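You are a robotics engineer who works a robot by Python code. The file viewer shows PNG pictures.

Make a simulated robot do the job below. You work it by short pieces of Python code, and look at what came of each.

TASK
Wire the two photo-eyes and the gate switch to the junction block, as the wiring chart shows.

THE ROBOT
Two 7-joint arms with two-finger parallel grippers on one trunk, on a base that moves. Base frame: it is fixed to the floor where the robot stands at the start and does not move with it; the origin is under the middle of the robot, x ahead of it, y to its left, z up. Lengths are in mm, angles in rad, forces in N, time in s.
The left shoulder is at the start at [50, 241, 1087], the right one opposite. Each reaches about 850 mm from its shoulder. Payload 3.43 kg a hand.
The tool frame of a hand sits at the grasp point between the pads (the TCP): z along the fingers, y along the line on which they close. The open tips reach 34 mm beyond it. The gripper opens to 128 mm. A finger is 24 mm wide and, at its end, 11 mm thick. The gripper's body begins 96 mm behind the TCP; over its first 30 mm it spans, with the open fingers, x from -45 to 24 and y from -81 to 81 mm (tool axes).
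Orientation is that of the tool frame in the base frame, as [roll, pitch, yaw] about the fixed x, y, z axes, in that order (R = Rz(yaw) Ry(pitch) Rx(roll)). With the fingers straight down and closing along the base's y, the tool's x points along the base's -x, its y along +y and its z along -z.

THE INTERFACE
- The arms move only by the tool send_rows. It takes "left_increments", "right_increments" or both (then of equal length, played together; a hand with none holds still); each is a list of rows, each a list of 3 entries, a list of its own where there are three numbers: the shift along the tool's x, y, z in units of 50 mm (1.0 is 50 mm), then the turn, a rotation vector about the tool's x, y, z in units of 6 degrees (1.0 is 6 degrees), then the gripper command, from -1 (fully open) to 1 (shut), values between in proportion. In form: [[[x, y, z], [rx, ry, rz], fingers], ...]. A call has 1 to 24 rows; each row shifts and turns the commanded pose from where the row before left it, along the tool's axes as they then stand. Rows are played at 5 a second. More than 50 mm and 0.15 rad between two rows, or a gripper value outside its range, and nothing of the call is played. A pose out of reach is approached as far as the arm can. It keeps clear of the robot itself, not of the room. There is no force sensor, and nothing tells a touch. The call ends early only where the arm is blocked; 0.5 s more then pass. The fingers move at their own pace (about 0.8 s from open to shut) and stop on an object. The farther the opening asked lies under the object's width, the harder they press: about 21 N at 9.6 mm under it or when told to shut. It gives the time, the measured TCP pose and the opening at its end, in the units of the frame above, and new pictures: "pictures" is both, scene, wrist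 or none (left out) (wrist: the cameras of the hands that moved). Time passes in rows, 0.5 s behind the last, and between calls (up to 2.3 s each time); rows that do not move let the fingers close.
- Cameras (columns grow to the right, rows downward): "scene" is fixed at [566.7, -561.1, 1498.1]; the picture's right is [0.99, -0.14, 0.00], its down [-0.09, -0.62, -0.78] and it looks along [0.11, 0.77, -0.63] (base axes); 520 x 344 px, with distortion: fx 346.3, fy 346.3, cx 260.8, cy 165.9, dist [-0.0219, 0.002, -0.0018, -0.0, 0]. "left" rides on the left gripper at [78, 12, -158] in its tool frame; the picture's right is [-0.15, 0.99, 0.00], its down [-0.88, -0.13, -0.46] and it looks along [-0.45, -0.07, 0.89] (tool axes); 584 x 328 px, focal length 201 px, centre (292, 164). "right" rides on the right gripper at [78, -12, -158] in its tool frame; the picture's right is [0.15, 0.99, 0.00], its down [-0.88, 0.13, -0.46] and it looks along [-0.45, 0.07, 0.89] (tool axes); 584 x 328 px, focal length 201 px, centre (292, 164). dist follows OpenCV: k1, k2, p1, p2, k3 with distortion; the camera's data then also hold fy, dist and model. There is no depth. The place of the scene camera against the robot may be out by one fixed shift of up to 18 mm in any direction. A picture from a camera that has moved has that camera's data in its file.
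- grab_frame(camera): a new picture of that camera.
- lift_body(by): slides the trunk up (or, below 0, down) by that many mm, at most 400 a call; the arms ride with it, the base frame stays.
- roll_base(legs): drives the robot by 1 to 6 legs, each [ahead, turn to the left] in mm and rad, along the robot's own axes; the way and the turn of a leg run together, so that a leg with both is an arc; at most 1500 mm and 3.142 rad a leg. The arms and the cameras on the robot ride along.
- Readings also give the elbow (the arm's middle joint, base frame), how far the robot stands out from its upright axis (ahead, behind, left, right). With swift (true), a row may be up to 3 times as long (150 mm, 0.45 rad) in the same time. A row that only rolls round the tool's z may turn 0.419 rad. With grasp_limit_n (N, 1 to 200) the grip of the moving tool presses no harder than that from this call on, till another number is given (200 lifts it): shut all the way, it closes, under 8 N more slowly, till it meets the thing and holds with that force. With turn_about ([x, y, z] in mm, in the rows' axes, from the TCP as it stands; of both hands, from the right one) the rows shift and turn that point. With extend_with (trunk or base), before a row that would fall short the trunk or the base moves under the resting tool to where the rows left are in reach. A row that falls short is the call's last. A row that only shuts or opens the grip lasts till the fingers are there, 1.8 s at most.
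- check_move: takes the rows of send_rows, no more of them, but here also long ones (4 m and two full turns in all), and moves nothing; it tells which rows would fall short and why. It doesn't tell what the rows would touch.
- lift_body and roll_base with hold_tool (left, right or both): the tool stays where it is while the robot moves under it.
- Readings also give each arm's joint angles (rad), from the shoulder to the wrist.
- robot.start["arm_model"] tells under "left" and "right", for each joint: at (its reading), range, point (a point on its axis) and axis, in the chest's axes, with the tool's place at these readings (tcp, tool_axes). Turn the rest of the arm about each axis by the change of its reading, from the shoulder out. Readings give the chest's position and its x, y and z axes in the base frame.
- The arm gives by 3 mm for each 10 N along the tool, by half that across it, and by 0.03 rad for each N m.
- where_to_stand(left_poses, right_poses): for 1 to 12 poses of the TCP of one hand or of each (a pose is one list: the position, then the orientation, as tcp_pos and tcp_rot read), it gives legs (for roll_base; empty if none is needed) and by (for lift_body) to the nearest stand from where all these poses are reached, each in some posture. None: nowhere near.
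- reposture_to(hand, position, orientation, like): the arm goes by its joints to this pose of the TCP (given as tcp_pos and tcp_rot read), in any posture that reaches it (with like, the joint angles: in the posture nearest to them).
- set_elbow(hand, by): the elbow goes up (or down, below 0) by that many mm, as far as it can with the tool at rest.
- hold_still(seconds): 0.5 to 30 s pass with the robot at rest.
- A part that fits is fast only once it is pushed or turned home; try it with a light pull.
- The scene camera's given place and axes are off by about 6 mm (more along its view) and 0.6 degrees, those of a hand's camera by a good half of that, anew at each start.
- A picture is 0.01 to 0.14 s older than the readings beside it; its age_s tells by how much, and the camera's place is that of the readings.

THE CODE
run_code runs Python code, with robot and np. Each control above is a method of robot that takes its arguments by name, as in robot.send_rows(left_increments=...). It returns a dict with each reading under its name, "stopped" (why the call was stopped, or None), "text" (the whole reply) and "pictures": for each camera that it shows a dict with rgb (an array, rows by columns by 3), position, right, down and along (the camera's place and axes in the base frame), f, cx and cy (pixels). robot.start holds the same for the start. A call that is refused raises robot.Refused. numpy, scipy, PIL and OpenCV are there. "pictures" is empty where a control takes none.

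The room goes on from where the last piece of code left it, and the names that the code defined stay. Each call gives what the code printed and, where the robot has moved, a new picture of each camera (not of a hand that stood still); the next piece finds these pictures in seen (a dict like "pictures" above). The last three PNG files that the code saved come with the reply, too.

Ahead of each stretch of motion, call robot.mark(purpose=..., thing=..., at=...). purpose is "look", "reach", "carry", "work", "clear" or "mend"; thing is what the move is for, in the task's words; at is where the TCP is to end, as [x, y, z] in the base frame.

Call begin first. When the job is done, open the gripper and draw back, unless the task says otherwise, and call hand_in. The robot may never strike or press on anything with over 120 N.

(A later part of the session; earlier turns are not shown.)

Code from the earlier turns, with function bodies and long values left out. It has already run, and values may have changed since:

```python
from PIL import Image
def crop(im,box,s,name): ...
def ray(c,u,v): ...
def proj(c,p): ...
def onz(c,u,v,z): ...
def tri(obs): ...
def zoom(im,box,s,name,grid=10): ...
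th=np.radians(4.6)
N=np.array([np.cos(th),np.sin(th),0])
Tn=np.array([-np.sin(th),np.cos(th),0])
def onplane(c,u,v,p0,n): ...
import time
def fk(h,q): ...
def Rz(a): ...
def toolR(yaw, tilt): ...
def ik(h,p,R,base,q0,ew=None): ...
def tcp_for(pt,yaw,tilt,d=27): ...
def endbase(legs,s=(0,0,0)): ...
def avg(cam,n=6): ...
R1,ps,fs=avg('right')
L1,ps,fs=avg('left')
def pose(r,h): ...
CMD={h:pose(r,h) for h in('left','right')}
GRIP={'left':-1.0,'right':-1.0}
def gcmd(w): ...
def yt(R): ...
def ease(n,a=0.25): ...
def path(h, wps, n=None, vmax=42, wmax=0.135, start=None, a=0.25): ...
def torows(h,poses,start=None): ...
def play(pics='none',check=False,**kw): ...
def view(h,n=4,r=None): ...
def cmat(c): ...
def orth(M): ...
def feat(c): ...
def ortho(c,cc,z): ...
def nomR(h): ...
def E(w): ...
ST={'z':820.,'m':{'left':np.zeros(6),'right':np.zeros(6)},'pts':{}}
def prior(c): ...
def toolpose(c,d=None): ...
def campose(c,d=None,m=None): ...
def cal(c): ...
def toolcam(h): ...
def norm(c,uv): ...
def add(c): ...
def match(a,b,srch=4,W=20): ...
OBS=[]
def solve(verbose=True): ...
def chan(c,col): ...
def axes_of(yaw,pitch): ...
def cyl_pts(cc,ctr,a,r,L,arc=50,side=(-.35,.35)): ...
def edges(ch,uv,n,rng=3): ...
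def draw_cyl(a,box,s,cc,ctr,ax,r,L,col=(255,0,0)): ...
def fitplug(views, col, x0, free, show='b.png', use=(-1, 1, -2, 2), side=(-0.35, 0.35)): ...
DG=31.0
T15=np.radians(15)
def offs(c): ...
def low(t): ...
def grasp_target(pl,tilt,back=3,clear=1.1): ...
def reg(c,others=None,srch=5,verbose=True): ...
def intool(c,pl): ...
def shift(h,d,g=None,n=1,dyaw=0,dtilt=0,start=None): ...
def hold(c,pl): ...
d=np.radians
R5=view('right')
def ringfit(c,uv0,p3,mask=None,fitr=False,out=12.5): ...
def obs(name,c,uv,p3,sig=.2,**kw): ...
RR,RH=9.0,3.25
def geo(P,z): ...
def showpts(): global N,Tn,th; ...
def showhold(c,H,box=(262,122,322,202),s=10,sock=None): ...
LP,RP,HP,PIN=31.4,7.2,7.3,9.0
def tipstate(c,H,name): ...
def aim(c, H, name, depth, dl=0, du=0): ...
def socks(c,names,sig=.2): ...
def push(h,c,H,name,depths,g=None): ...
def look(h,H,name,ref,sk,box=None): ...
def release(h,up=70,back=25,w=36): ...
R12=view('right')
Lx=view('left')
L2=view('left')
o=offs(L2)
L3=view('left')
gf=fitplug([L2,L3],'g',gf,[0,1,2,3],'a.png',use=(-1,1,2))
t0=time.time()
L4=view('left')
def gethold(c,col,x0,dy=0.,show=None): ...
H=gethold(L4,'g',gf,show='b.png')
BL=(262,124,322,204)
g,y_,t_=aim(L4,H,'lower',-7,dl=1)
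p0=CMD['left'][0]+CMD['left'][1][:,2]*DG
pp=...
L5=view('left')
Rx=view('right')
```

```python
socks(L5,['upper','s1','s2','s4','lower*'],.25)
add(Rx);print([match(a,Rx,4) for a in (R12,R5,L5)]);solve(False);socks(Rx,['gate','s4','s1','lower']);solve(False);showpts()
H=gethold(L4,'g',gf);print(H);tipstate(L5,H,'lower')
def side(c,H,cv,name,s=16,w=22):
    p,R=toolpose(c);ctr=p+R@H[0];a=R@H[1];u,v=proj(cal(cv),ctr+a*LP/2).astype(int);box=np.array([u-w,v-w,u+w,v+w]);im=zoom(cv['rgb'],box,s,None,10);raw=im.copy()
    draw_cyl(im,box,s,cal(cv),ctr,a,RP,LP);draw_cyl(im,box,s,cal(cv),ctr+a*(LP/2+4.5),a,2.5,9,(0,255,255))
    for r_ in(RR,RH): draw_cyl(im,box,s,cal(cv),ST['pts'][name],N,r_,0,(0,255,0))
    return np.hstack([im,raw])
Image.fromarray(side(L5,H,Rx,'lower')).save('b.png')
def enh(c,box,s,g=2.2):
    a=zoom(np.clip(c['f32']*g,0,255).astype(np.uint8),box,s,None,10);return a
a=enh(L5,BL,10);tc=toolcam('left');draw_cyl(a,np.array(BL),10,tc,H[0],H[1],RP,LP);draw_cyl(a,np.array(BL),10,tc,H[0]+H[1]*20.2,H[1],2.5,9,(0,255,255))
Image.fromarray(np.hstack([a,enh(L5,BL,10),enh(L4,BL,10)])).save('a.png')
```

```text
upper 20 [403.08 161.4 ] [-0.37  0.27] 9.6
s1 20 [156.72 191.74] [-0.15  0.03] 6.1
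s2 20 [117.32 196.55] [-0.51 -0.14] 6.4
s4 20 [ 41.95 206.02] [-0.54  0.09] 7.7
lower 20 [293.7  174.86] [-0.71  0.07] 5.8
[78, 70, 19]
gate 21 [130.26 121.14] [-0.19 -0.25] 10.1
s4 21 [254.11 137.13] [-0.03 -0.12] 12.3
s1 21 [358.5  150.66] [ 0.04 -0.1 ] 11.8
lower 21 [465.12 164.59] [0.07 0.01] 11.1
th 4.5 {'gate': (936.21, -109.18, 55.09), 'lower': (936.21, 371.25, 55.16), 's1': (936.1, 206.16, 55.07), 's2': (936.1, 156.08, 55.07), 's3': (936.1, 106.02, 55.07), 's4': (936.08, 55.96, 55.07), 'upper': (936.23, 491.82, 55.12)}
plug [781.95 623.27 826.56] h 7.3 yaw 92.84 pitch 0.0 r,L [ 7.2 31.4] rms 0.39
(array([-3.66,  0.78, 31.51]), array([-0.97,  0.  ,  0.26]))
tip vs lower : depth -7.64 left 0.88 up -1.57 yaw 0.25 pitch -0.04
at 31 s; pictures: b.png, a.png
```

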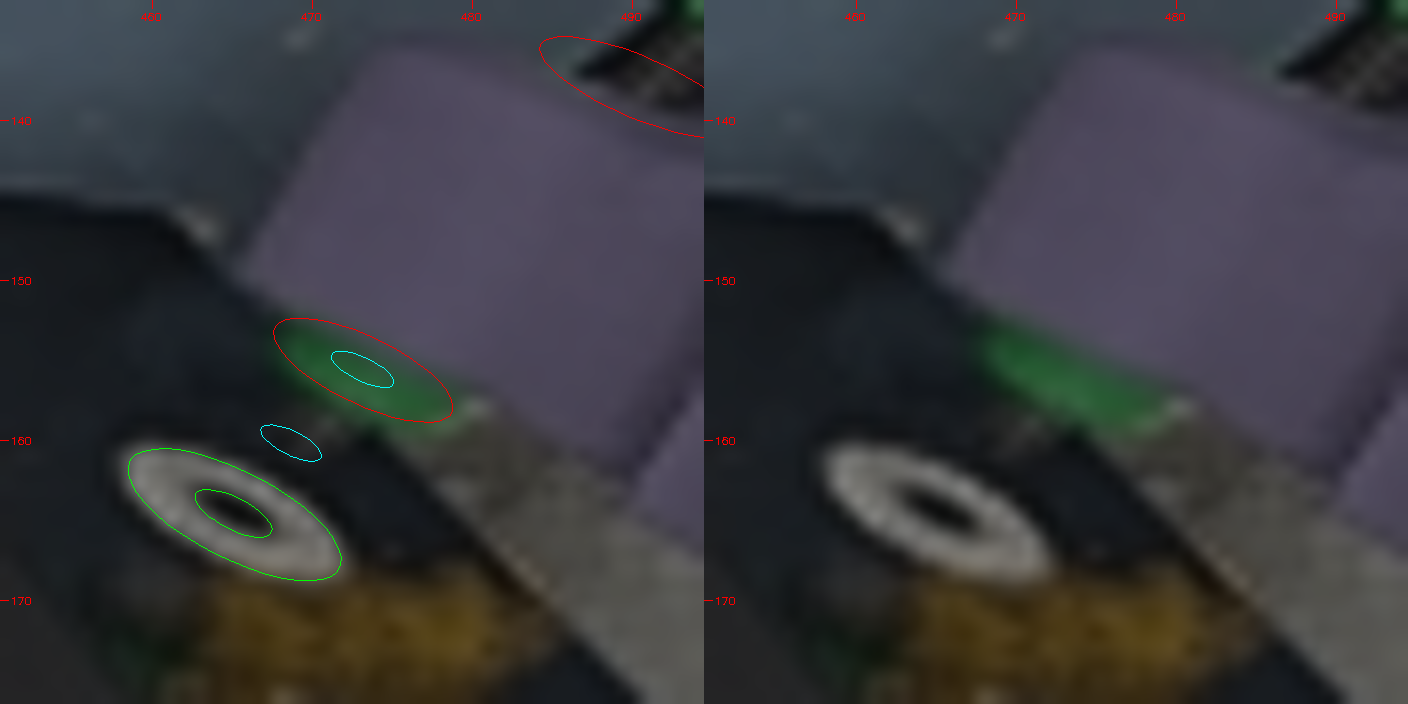

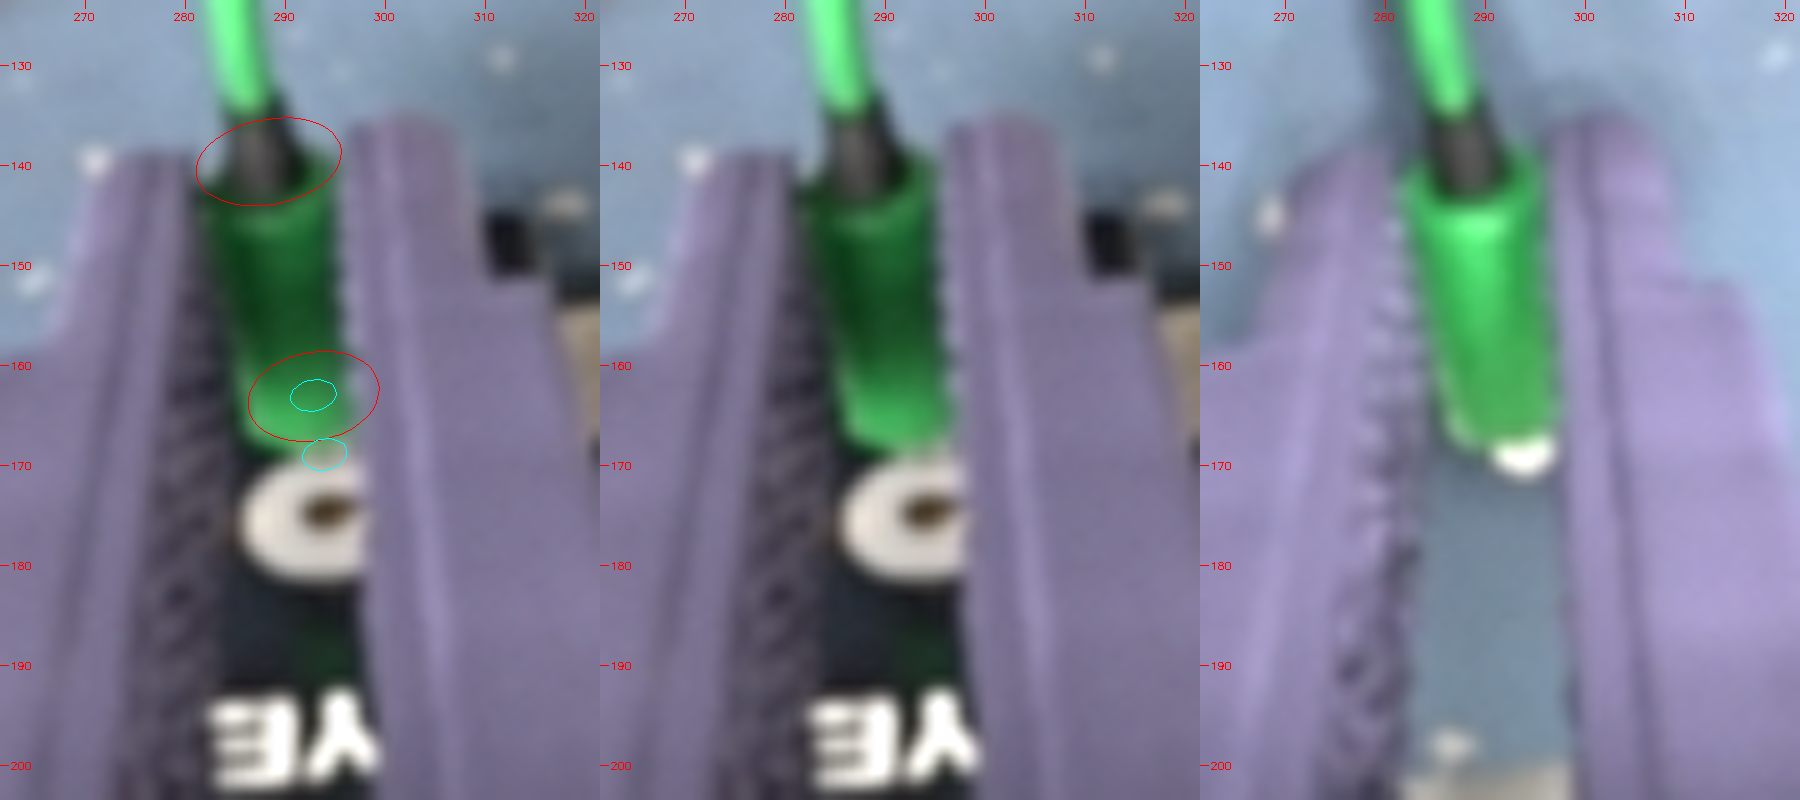

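```python
H=(H[0]+[0,-0.3,-0.2],H[1])
pp=push('left',L5,H,'lower',[-4.5,-2,0.5,3.5,7.5,11.5,15,17.5])
robot.mark(purpose="work",thing="push green plug home in the lower eye",at=pp[-1][0].round().tolist())
r=play(left=pp)
L6=look('left',H,'lower',[L5,R12,R5],['upper','s1','s2']);print(offs(L5))
Ry=view('right');Ry.update(d=Rx['d'].copy(),prior=Rx['prior']);Image.fromarray(side(L6,H,Ry,'lower')).save('b.png')
```

```text
left t 32.7 rows 8 pt [885.44 442.42 874.59] err [-6.9  -0.46 -0.18] rot err mrad [-0.1  21.05 -0.74] open 13.6 elbow [530.4, 507.9, 1146.4] q [1.841, 0.764, -1.883, 1.269, 1.698, -1.293, 0.4]
upper 22 [406.64 148.33] [-0.35  0.27] 10.4
s1 22 [149.48 182.84] [0.33 0.07] 6.4
s2 22 [108.52 188.29] [ 0.11 -0.1 ] 6.6
tip vs lower : depth 8.65 left -0.0 up -0.37 yaw -0.02 pitch -1.18
offs (array([-8.17, -1.38, -0.93]), np.float64(-0.0007085617559634549), np.float64(-0.018522651032793075))
(array([ 0.77, -0.62, -1.13]), np.float64(-0.00016729033346685185), np.float64(0.0014419068651915778))
at 33 s; pictures: scene, left, a.png, b.png
```

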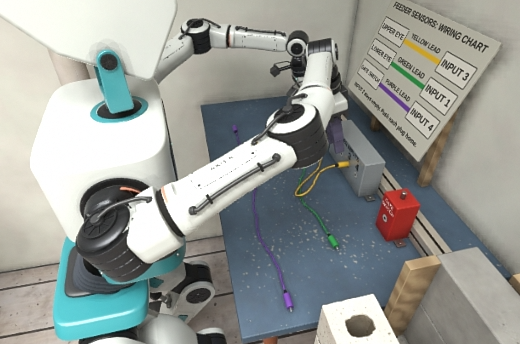

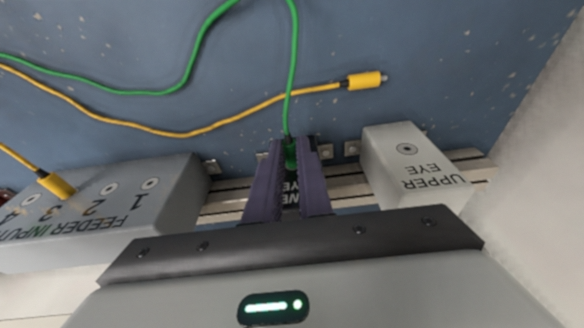

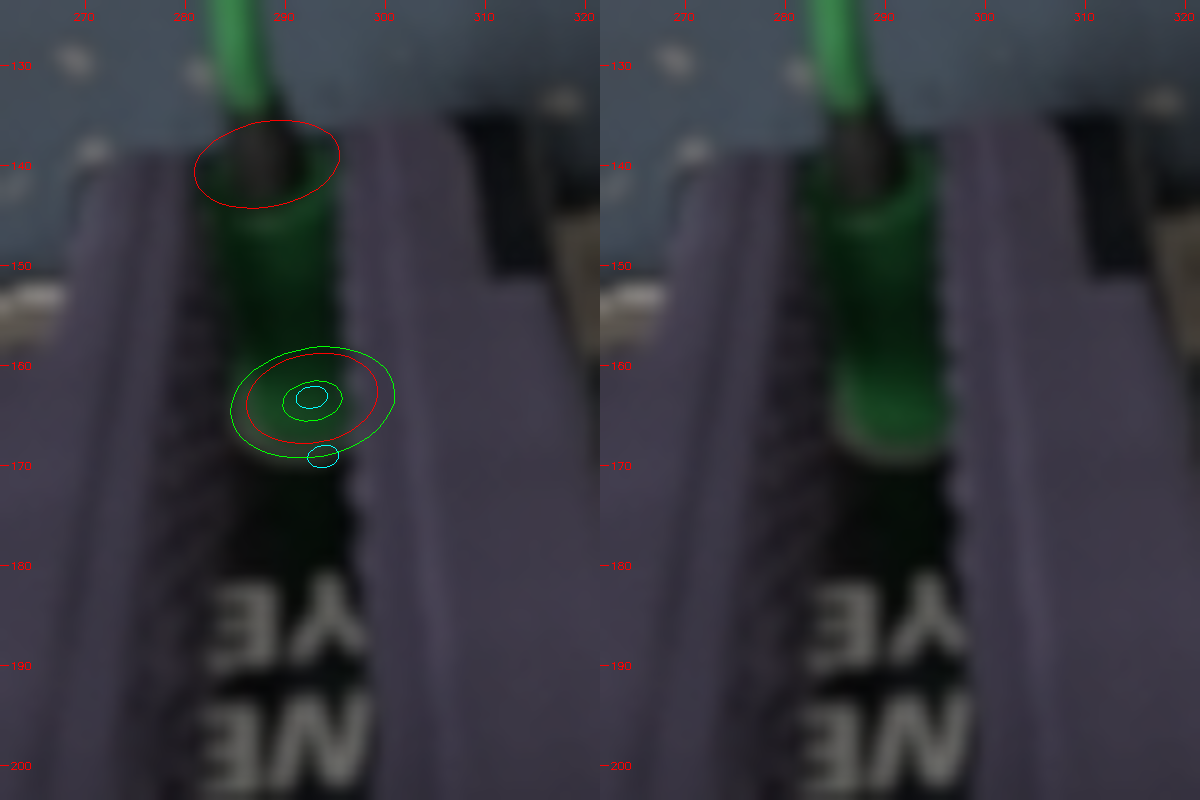

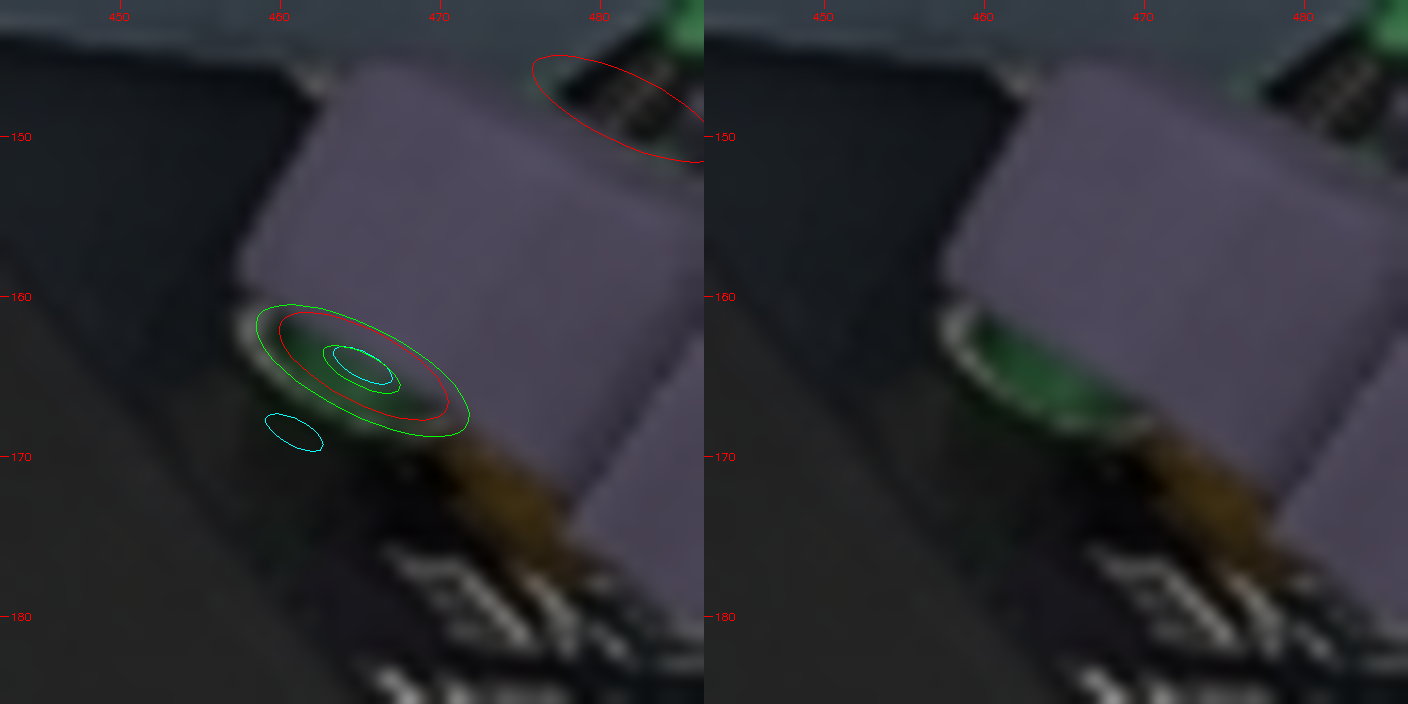

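```python
r=play(left=shift('left',N*2.5,n=2))
L7=look('left',H,'lower',[L5,L6],['upper','s1','s2'])
```

```text
left t 33.3 rows 2 pt [885.67 442.46 874.52] err [-8.89 -0.65 -0.18] rot err mrad [ 0.1 30.1  3.5] open 13.6 elbow [533.3, 505.9, 1143.0] q [1.838, 0.754, -1.881, 1.251, 1.703, -1.302, 0.393]
upper 23 [406.63 148.47] [-0.25  0.23] 10.3
s1 23 [149.27 182.67] [0.27 0.02] 6.4
s2 23 [108.3  188.01] [ 0.09 -0.24] 6.8
tip vs lower : depth 8.79 left 0.12 up -0.48 yaw 0.07 pitch -1.7
offs (array([-10.43,  -1.42,  -0.81]), np.float64(0.0008579451814751948), np.float64(-0.02759651151522144))
at 33 s; pictures: scene, a.png
```

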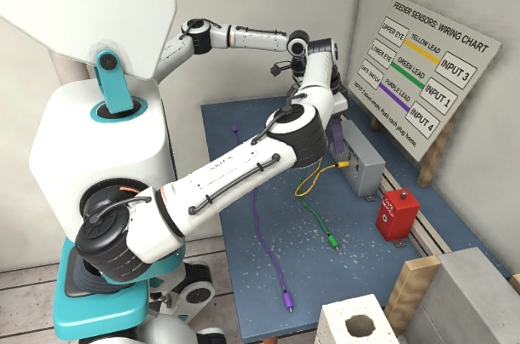

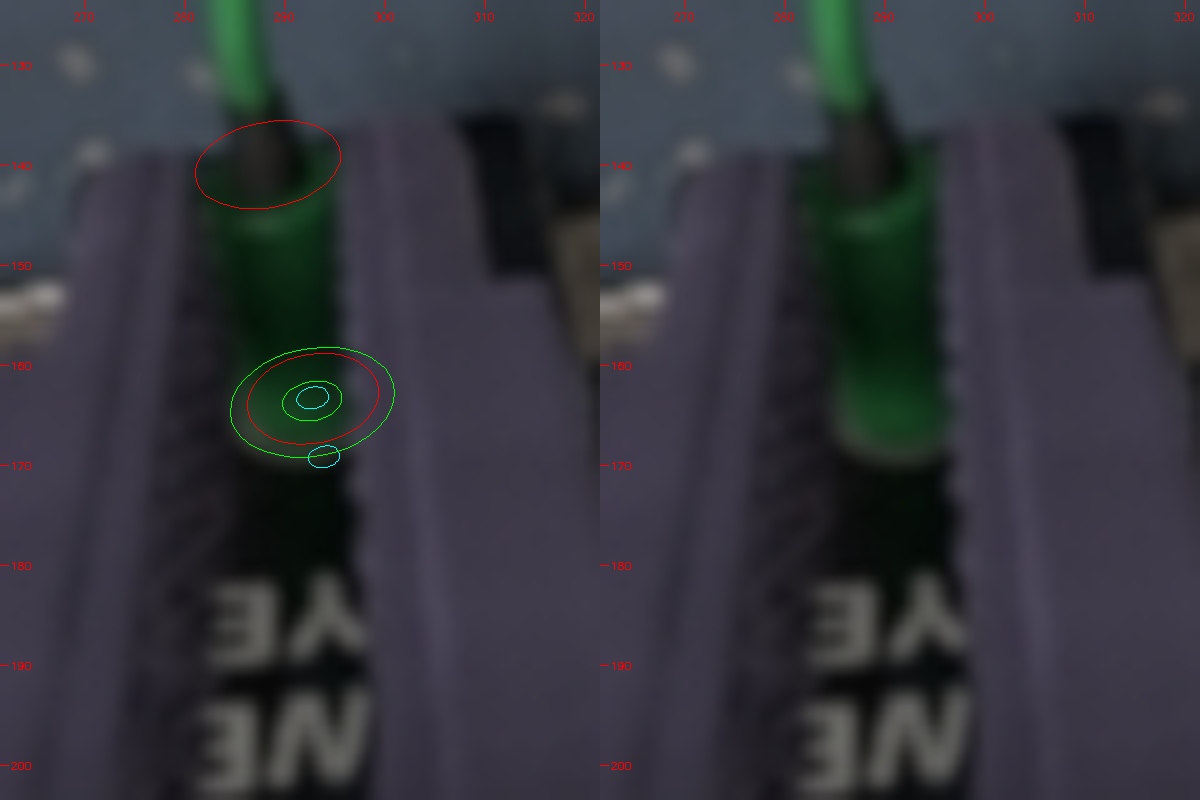

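```python
pp=shift('left',-N*13.2,n=3)
robot.mark(purpose="work",thing="light pull on green plug in the lower eye",at=pp[-1][0].round().tolist())
r=play(left=pp)
L8=look('left',H,'lower',[L5,L6],['upper','s1','s2'])
c0=onz(cal(L8),364,80,ST['z']+HP)
yf=fitplug([L8,L5],'y',[*c0,th+np.pi/2,0,RP,LP],[0,1,3],'c.png',use=(-1,1,2))
```

```text
left t 34.2 rows 3 pt [885.3  442.35 873.46] err [ 2.96  0.28 -1.48] rot err mrad [ 0.65 -0.96  0.02] open 13.6 elbow [526.6, 513.8, 1142.8] q [1.845, 0.794, -1.88, 1.318, 1.674, -1.272, 0.426]
upper 24 [406.75 148.4 ] [-0.07  0.12] 10.3
s1 24 [148.99 182.87] [-0.11  0.09] 6.3
s2 24 [107.89 188.32] [-0.37 -0.02] 6.5
tip vs lower : depth 8.88 left 0.15 up -0.42 yaw 0.04 pitch -0.14
offs (array([ 2.84, -0.32, -1.52]), np.float64(0.0003830758327332262), np.float64(-0.0002232172303907598))
plug [838.93 522.26 826.57] h 7.3 yaw 93.27 pitch 0.0 r,L [ 7.2 31.4] rms 0.11
at 34 s; pictures: scene, a.png, c.png
```

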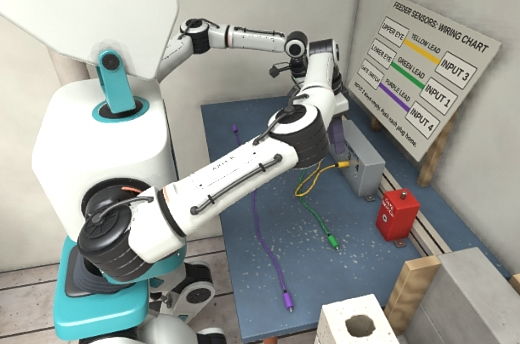

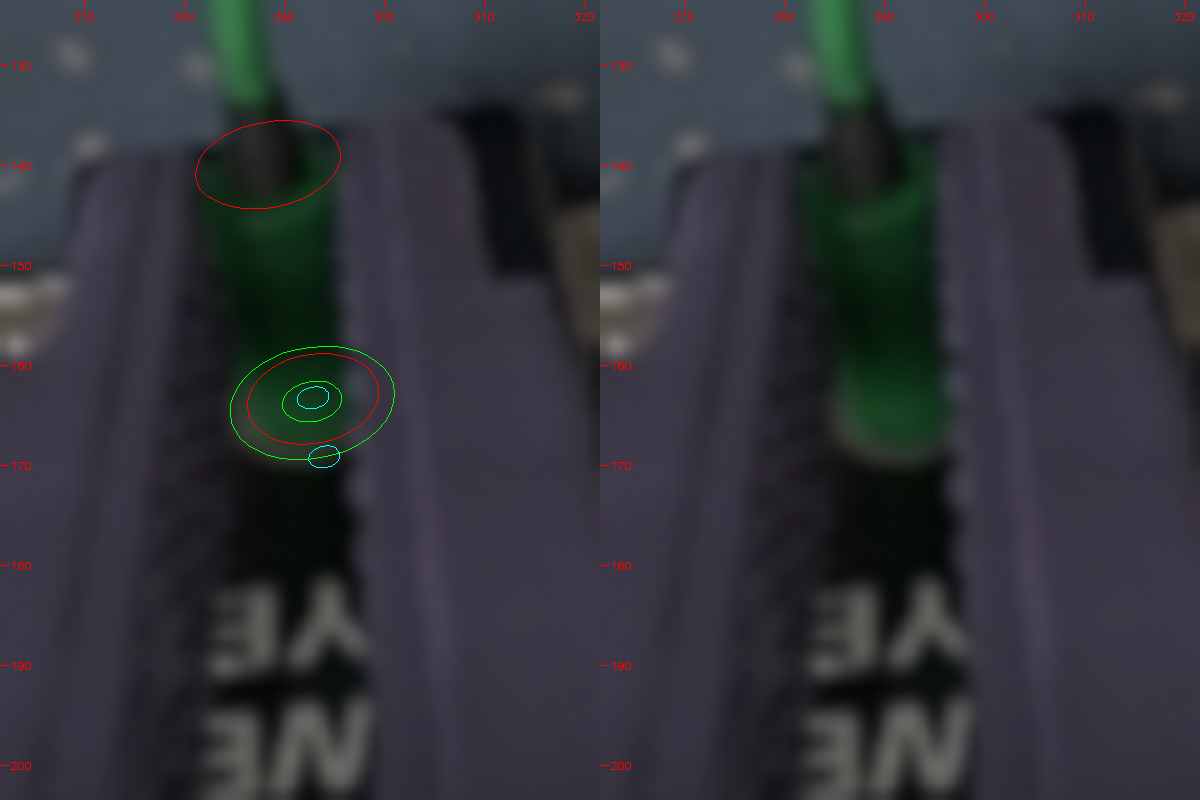

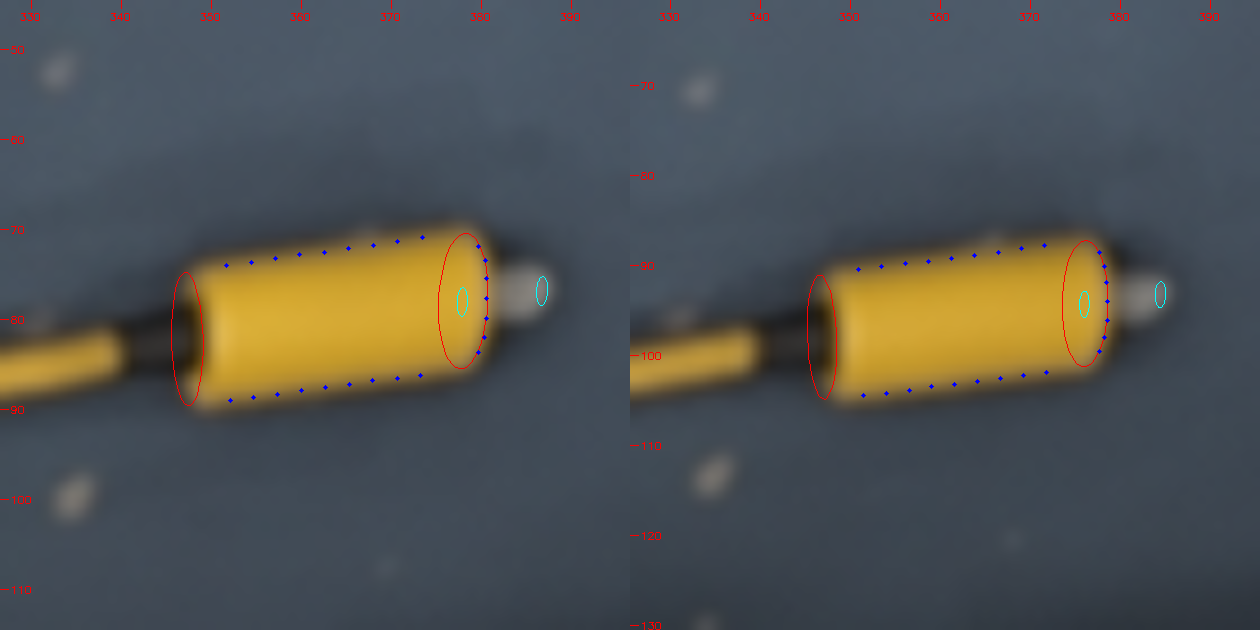

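```python
T11=d(11)
def release_to(h,wps,w=32,up=45,back=22):
    p,R=CMD[h];y,t=yt(R);pt=p+R[:,2]*DG
    o=shift(h,N*2,gcmd(w));g0=GRIP[h];GRIP[h]=gcmd(w)
    rest=path(h,[(pt+[0,0,up]-N*back,y,t,w)]+wps,start=o[0][:2],a=0.2);GRIP[h]=g0
    return o+[o[0]]*2,rest
o=offs(L4);g=grasp_target(yf,T11,clear=2.0,back=2.5);print(g)
gy=yf[3]-o[1]
a_,b_=release_to('left',[([846,490,915],d(55),d(12),None),(g-o[0]-toolR(gy,T11)[:,2]*35,gy,T11,None),(g-o[0],gy,T11-o[2],None)])
print(len(b_));play(left=a_+b_,check=True)
def bodymin(poses,w=32):
    # smallest clearance of the gripper's body, fingers and camera to the boxes
    bx=[(ST['pts'][k]@Tn-hw,ST['pts'][k]@Tn+hw,top) for k,hw,top in(('lower',27,940),('upper',27,940),('gate',30,955))]+[(ST['pts']['s4']@Tn-40,ST['pts']['s1']@Tn+40,937)]
    G=lambda xs,ys,zs:np.array([[x,y,z] for x in xs for y in ys for z in zs])
    pts=np.vstack([G(np.linspace(-45,24,6),np.linspace(-81,81,17),[-96,-126]),G([55,100],[-35,0,35],[-140,-175])]);out=[]
    for p,R,g in poses:
        hw=(1-g)*32 if g<0.8 else 7
        f=np.vstack([G([-12,12],[-hw-11,hw+11],[34,10]),G([-13,13],[-hw-20,hw+20],[8,-30,-60,-90])]);m=[]
        for Q in(pts,f):
            W=p+Q@R.T;n,t,z=W@N,W@Tn,W[:,2]
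            m.append(min(np.linalg.norm(np.maximum(0,np.stack([935.5-n,np.maximum(t0-t,t-t1),z-top])),axis=0).min() for t0,t1,top in bx))
        out.append(m)
    return np.array(out).round().T
print(bodymin(a_+b_))
```

```text
[839.08 519.77 826.51]
21
24 every row is in reach
[[ 69.  69.  69.  74.  89. 112. 119. 119. 118. 116. 113. 109. 104. 100.
   96.  91.  85.  77.  67.  54.  41.  25.  12.   8.]
 [  7.   7.   7.   9.  16.  27.  32.  34.  34.  32.  30.  28.  24.  22.
   23.  27.  30.  29.  28.  28.  26.  24.  24.  23.]]
at 34 s; pictures: scene
```

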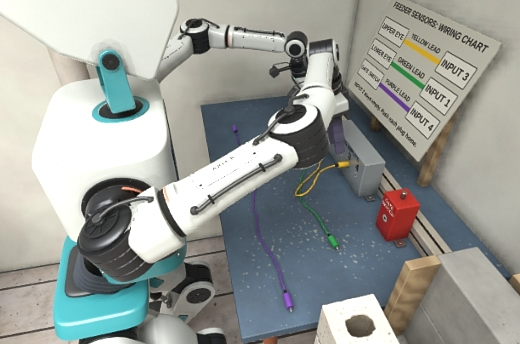

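```python
robot.mark(purpose="clear",thing="green plug in the lower eye",at=a_[0][0].round().tolist())
r=play(left=a_[:2])
robot.mark(purpose="reach",thing="yellow lead's left plug",at=b_[-1][0].round().tolist())
r=play(left=b_)
L9=view('left');reg(L9,[L2,L3,L5,L6],verbose=False);print({k:proj(cal(L9),v).round(1) for k,v in ST['pts'].items()})
socks(L9,['upper'],.25);solve(False)
yf=fitplug([L9,L8],'y',yf,[0,1,2,3],'a.png',use=(-1,1,2));intool(L9,yf);print(offs(L9))
```

```text
left t 35.0 rows 2 pt [883.56 444.25 874.97] err [-0.83  2.02  0.02] rot err mrad [ 0.81 -2.95  0.02] open 31.7 elbow [521.1, 509.5, 1143.0] q [1.845, 0.792, -1.878, 1.312, 1.674, -1.272, 0.421]
left t 39.5 rows 21 pt [839.72 519.8  826.55] err [ 1.84 -0.01  0.45] rot err mrad [-0.6   7.43  0.26] open 31.7 elbow [549.1, 498.1, 1138.0] q [1.799, 0.7, -2.026, 1.08, 1.688, -1.438, 1.812]
matches [(17, 22), (18, 17), (20, 11), (22, 13)]
{'gate': array([466.2, 641.7]), 'lower': array([173.7,  98.6]), 's1': array([ -671.4, -1473.5]), 's2': array([2391.1, 4221.9]), 's3': array([ 855.5, 1366. ]), 's4': array([636.8, 959.3]), 'upper': array([238.5, 218.9])}
upper 25 [238.52 224.8 ] [2.65 4.86] 6.4
plug [838.57 521.77 827.35] h 8.04 yaw 93.31 pitch 0.0 r,L [ 7.2 31.4] rms 0.17
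plug in tool [-1.83  1.2  29.97] dyaw -0.16 tilt 10.87 tip clearance 1.39
(array([ 1.75,  0.4 , -0.11]), np.float64(-0.0004734730802651299), np.float64(0.0005240846193758641))
at 40 s; pictures: scene, left, a.png
```

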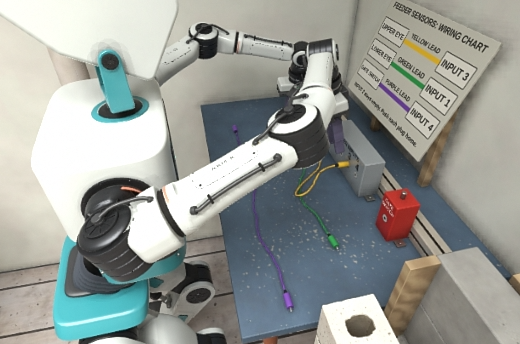

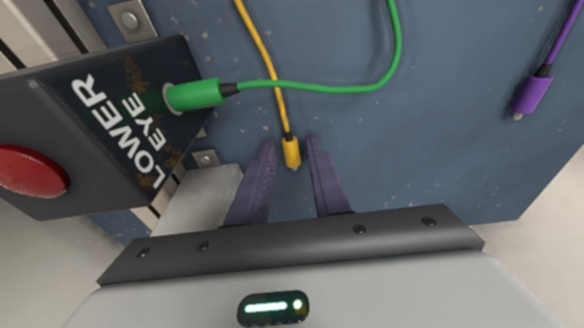

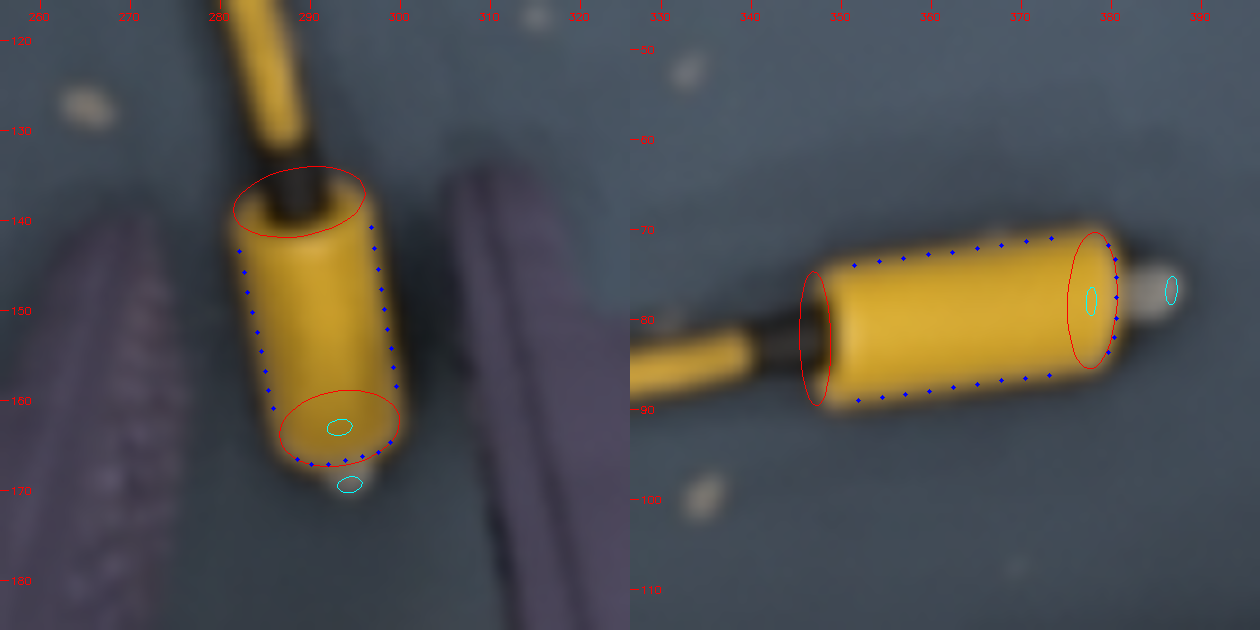

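```python
OBS[:]=[o for o in OBS if not(o[0]=='upper' and o[1]==L9['id'])]
r=play(left=shift('left',[-0.6,-0.8,-0.3],1.0))
L10=view('left');reg(L10,[L9,L2,L5,L6],verbose=False)
yf=fitplug([L9,L8],'y',yf,[0,1,2,3],None,use=(-1,1,2))
H=gethold(L10,'y',yf,show='b.png');print(H,offs(L10))
Image.fromarray(np.hstack([showhold(L10,H,BL),enh(L10,BL,10,1.8)])).save('a.png')
```

```text
left t 40.1 rows 1 pt [839.58 519.7  825.35] err [ 2.24  0.69 -0.45] rot err mrad [-0.48  5.47 -0.12] open 13.9 elbow [547.7, 496.0, 1137.0] q [1.801, 0.703, -2.026, 1.091, 1.686, -1.436, 1.817]
matches [(25, 39), (17, 19), (20, 10), (22, 11)]
plug [838.54 521.73 827.39] h 8.05 yaw 93.32 pitch 0.0 r,L [ 7.2 31.4] rms 0.16
plug [838.21 521.97 826.64] h 7.3 yaw 93.44 pitch 0.0 r,L [ 7.2 31.4] rms 0.36
(array([-2.76,  0.5 , 30.47]), array([-0.98,  0.  ,  0.19])) (array([ 1.36,  0.37, -0.2 ]), np.float64(-0.0009202161171377732), np.float64(0.0002651049570057684))
at 40 s; pictures: scene, left, b.png, a.png
```

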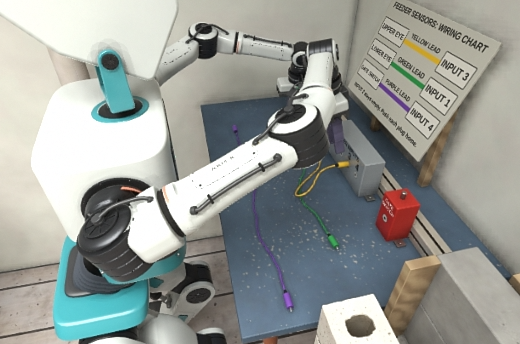

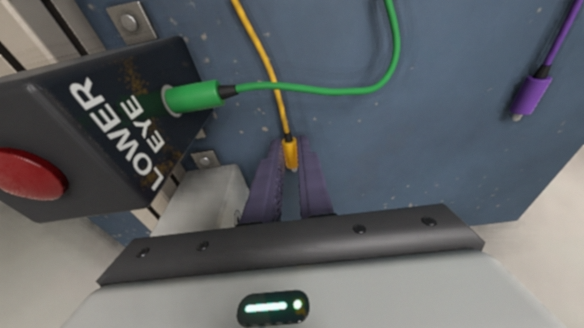

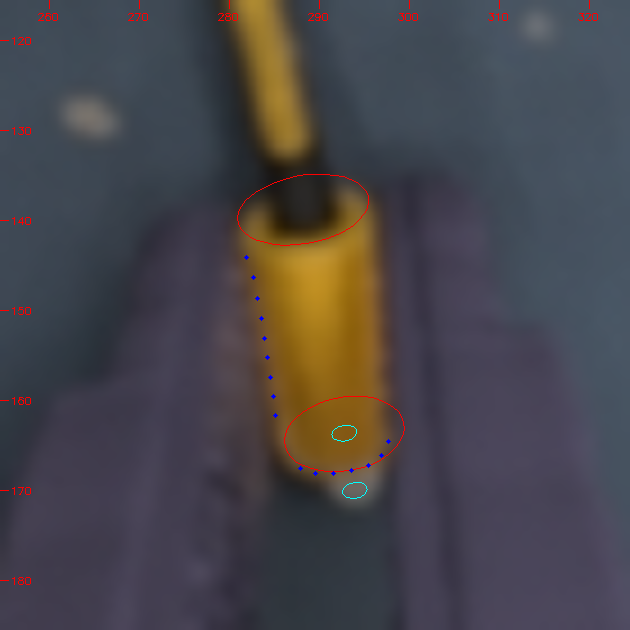

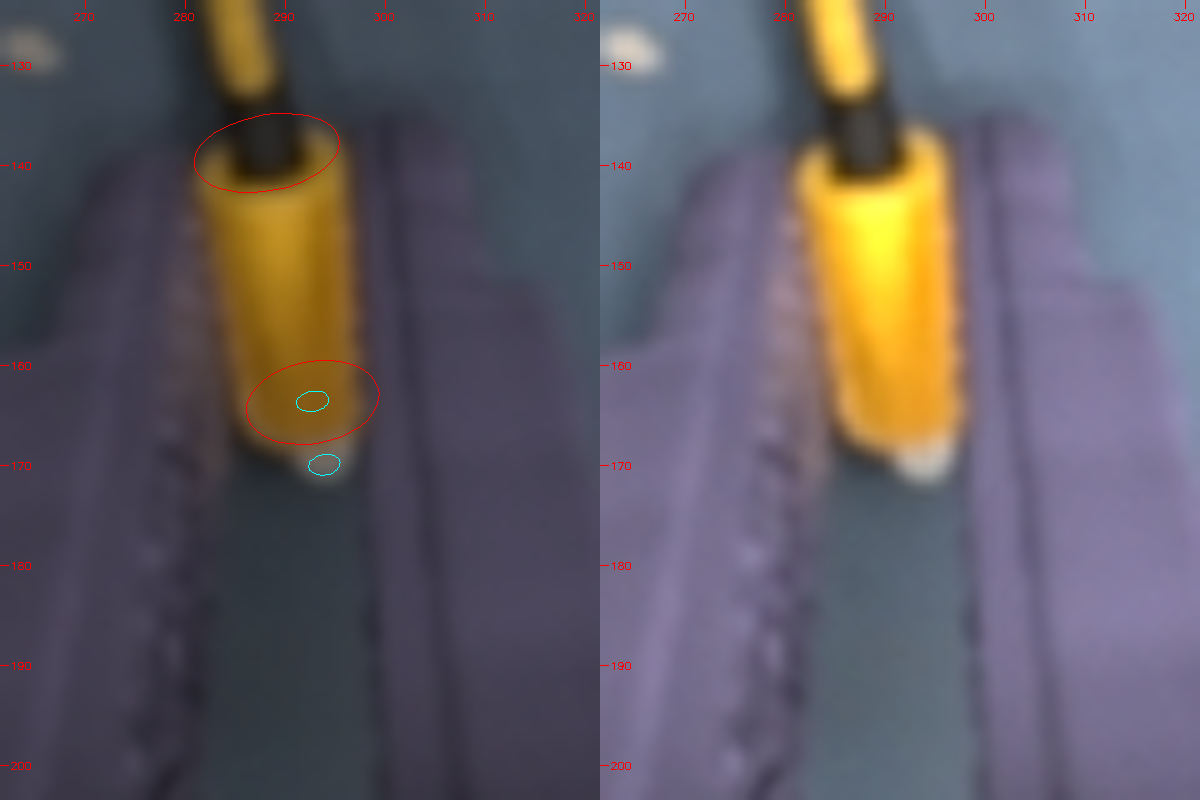

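```python
g,y_,t_=aim(L10,H,'upper',-7,dl=1,du=0.6);print(g,np.degrees([y_,t_]))
p0=CMD['left'][0]+CMD['left'][1][:,2]*DG
pp=path('left',[(p0+[-3,4,36],d(82),t_,None),([826,552,882],d(36),t_,None),(g-N*16+[0,0,1],y_+.05,t_,None),(g,y_,t_,None)])
print(bodymin(pp));play(left=pp,check=True)
print(robot.check_move(left_increments=torows('left',[(pp[-1][0]+N*27,pp[-1][1],1.)]))['text'])
```

```text
[859.46 560.99 874.22] [ 4.55 10.84]
[[10. 20. 36. 45. 51. 59. 66. 71. 76. 79. 79. 78. 76. 75. 71. 69.]
 [33. 34. 34. 35. 37. 39. 41. 43. 46. 48. 49. 47. 43. 38. 28. 22.]]
16 every row is in reach
every row is in reach
at 40 s; pictures: scene
```

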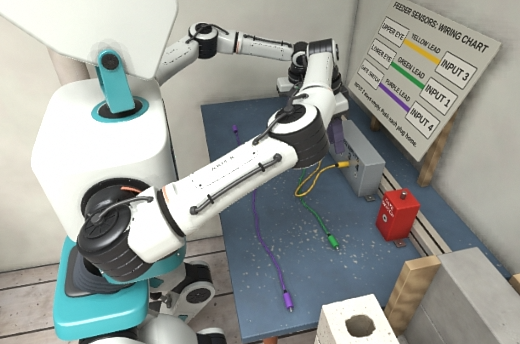

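```python
robot.mark(purpose="carry",thing="yellow lead's plug to the upper eye",at=pp[-1][0].round().tolist())
r=play(left=pp)
L11=view('left');reg(L11,[L2,L3,L5,L6,L9,R1,L1],verbose=False)
print({k:proj(cal(L11),v).round(1) for k,v in ST['pts'].items()})
socks(L11,['s1','upper*'],.25);solve(False)
H=gethold(L10,'y',yf);tipstate(L11,H,'upper')
Rx2=view('right');add(Rx2);[match(a,Rx2,4) for a in (R12,R5,Rx)];solve(False);socks(Rx2,['gate','s4','s1']);solve(False)
H=gethold(L10,'y',yf);tipstate(L11,H,'upper')
Image.fromarray(np.hstack([showhold(L11,H,BL,sock=ST['pts']['upper']),zoom(L11['rgb'],BL,10,None)])).save('a.png')
Image.fromarray(side(L11,H,Rx2,'upper')).save('b.png')
```

```text
left t 43.7 rows 16 pt [860.19 561.46 872.15] err [ 0.75  0.27 -2.07] rot err mrad [ 6.44  0.65 -0.57] open 13.8 elbow [510.3, 525.2, 1135.1] q [1.826, 0.852, -1.899, 1.011, 1.768, -1.358, 0.045]
matches [(17, 14), (18, 10), (20, 29), (22, 30), (25, 10), (3, 2), (4, 0)]
{'gate': array([-158.7,  236.1]), 'lower': array([192.1, 189.1]), 's1': array([ 61.8, 206.4]), 's2': array([ 24.4, 211.4]), 's3': array([-12.1, 216.3]), 's4': array([-47.6, 221.1]), 'upper': array([294.7, 175.3])}
s1 27 [ 61.79 206.45] [0.02 0.05] 6.6
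upper 27 [295.04 175.4 ] [0.33 0.22] 9.1
plug [838.35 521.91 826.59] h 7.3 yaw 93.44 pitch 0.0 r,L [ 7.2 31.4] rms 0.36
tip vs upper : depth -7.7 left 0.15 up -0.27 yaw -0.03 pitch -0.04
gate 28 [130.58 121.29] [-0.11 -0.15] 9.7
s4 28 [254.38 137.25] [-0.02 -0.1 ] 10.8
s1 28 [358.85 150.79] [ 0.12 -0.11] 11.5
plug [838.33 521.89 826.56] h 7.3 yaw 93.44 pitch 0.0 r,L [ 7.2 31.4] rms 0.36
tip vs upper : depth -7.71 left 0.16 up -0.27 yaw -0.03 pitch -0.04
at 44 s; pictures: scene, left, a.png, b.png
```

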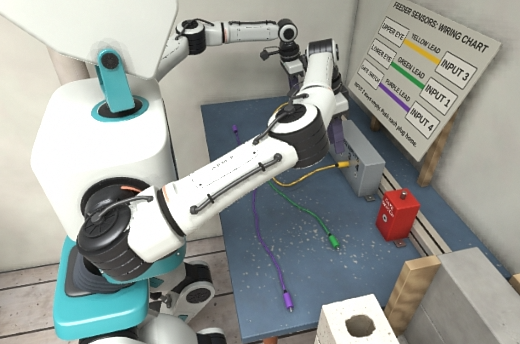

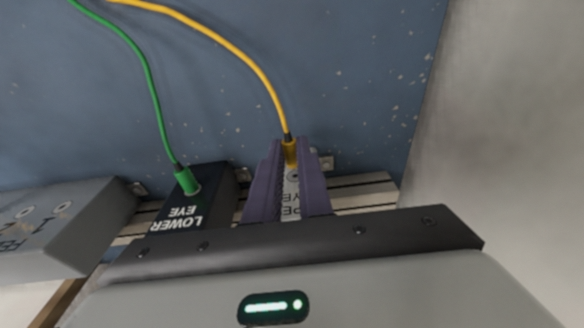

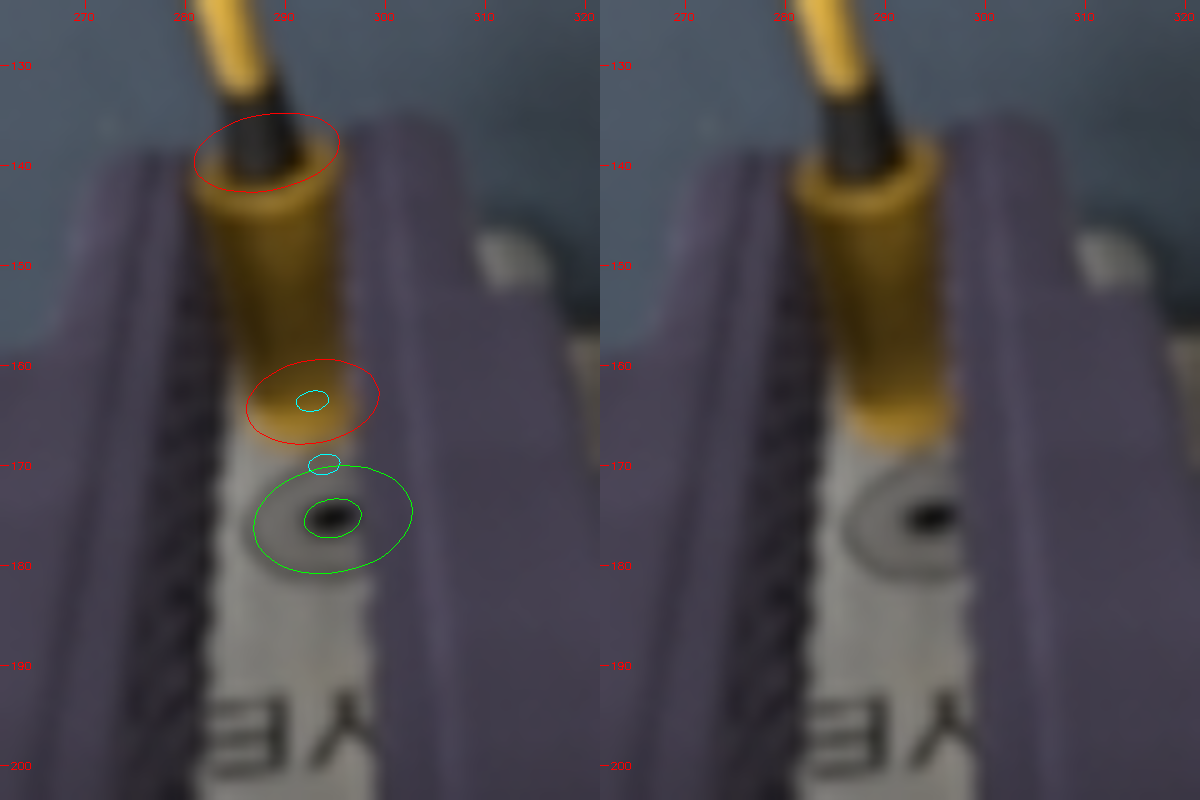

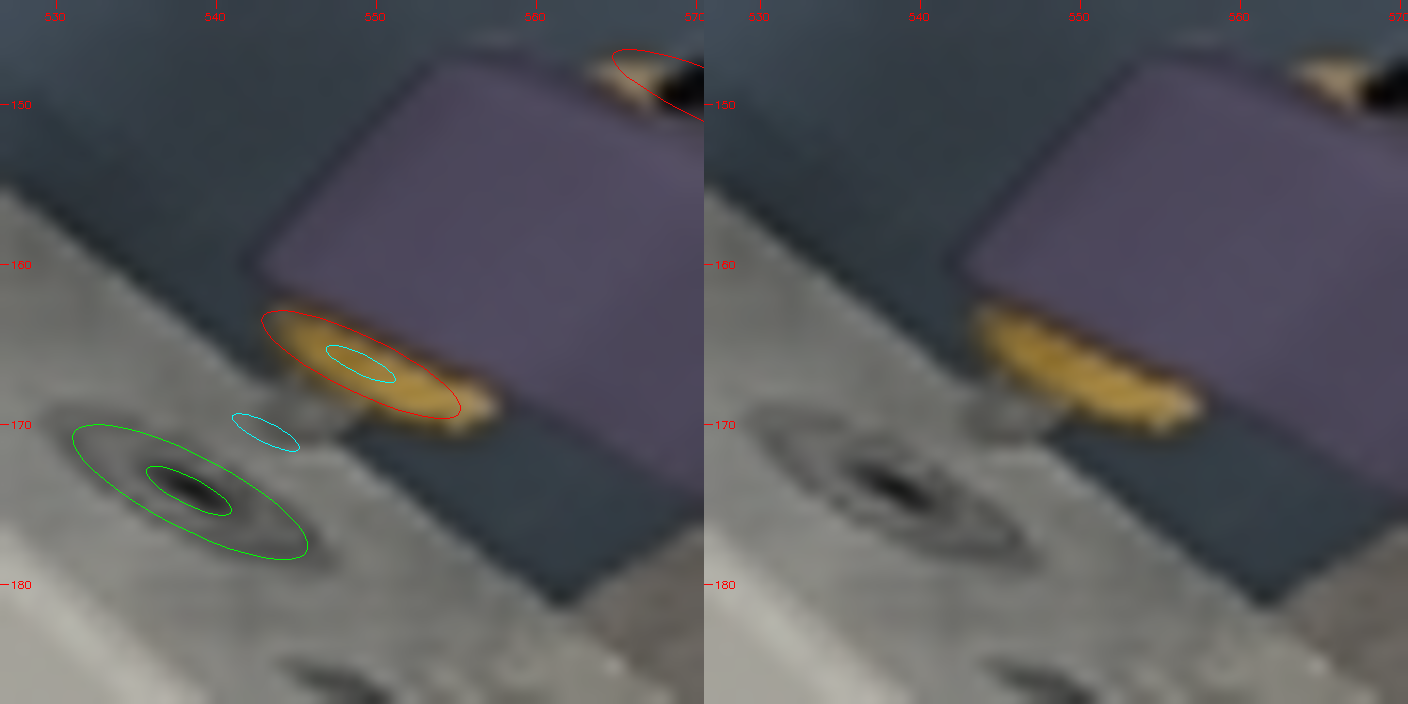

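```python
HP=7.9
H=gethold(L10,'y',yf);tipstate(L11,H,'upper')
pp=push('left',L11,H,'upper',[-5,-2,0.5,3.5,7.5,11.5,15,17.5])
robot.mark(purpose="work",thing="push yellow plug home in the upper eye",at=pp[-1][0].round().tolist())
r=play(left=pp)
L12=look('left',H,'upper',[L11,L2,L5,L6],['s1']);print(offs(L11))
Ry=view('right');Ry.update(d=Rx2['d'].copy(),prior=Rx2['prior']);Image.fromarray(side(L12,H,Ry,'upper')).save('b.png')
```

```text
plug [838.29 521.43 827.16] h 7.9 yaw 93.44 pitch 0.0 r,L [ 7.2 31.4] rms 0.38
tip vs upper : depth -8.16 left 0.23 up 0.33 yaw -0.03 pitch -0.04
left t 45.6 rows 8 pt [877.82 561.48 872.83] err [-6.54 -1.39 -0.92] rot err mrad [ 3.68 23.14 -0.35] open 13.8 elbow [539.5, 504.6, 1134.8] q [1.78, 0.745, -1.873, 0.82, 1.792, -1.395, -0.035]
s1 29 [ 49.93 196.93] [0.33 0.28] 6.7
tip vs upper : depth 9.01 left -0.05 up -0.16 yaw -0.07 pitch -1.22
offs (array([-7.58, -1.23, -0.69]), np.float64(-0.0027938524962061173), np.float64(-0.0216454042995739))
(array([ 1.  , -0.56, -1.17]), np.float64(-0.0014007690003490225), np.float64(-0.0004506846604185599))
at 46 s; pictures: scene, left, a.png, b.png
```

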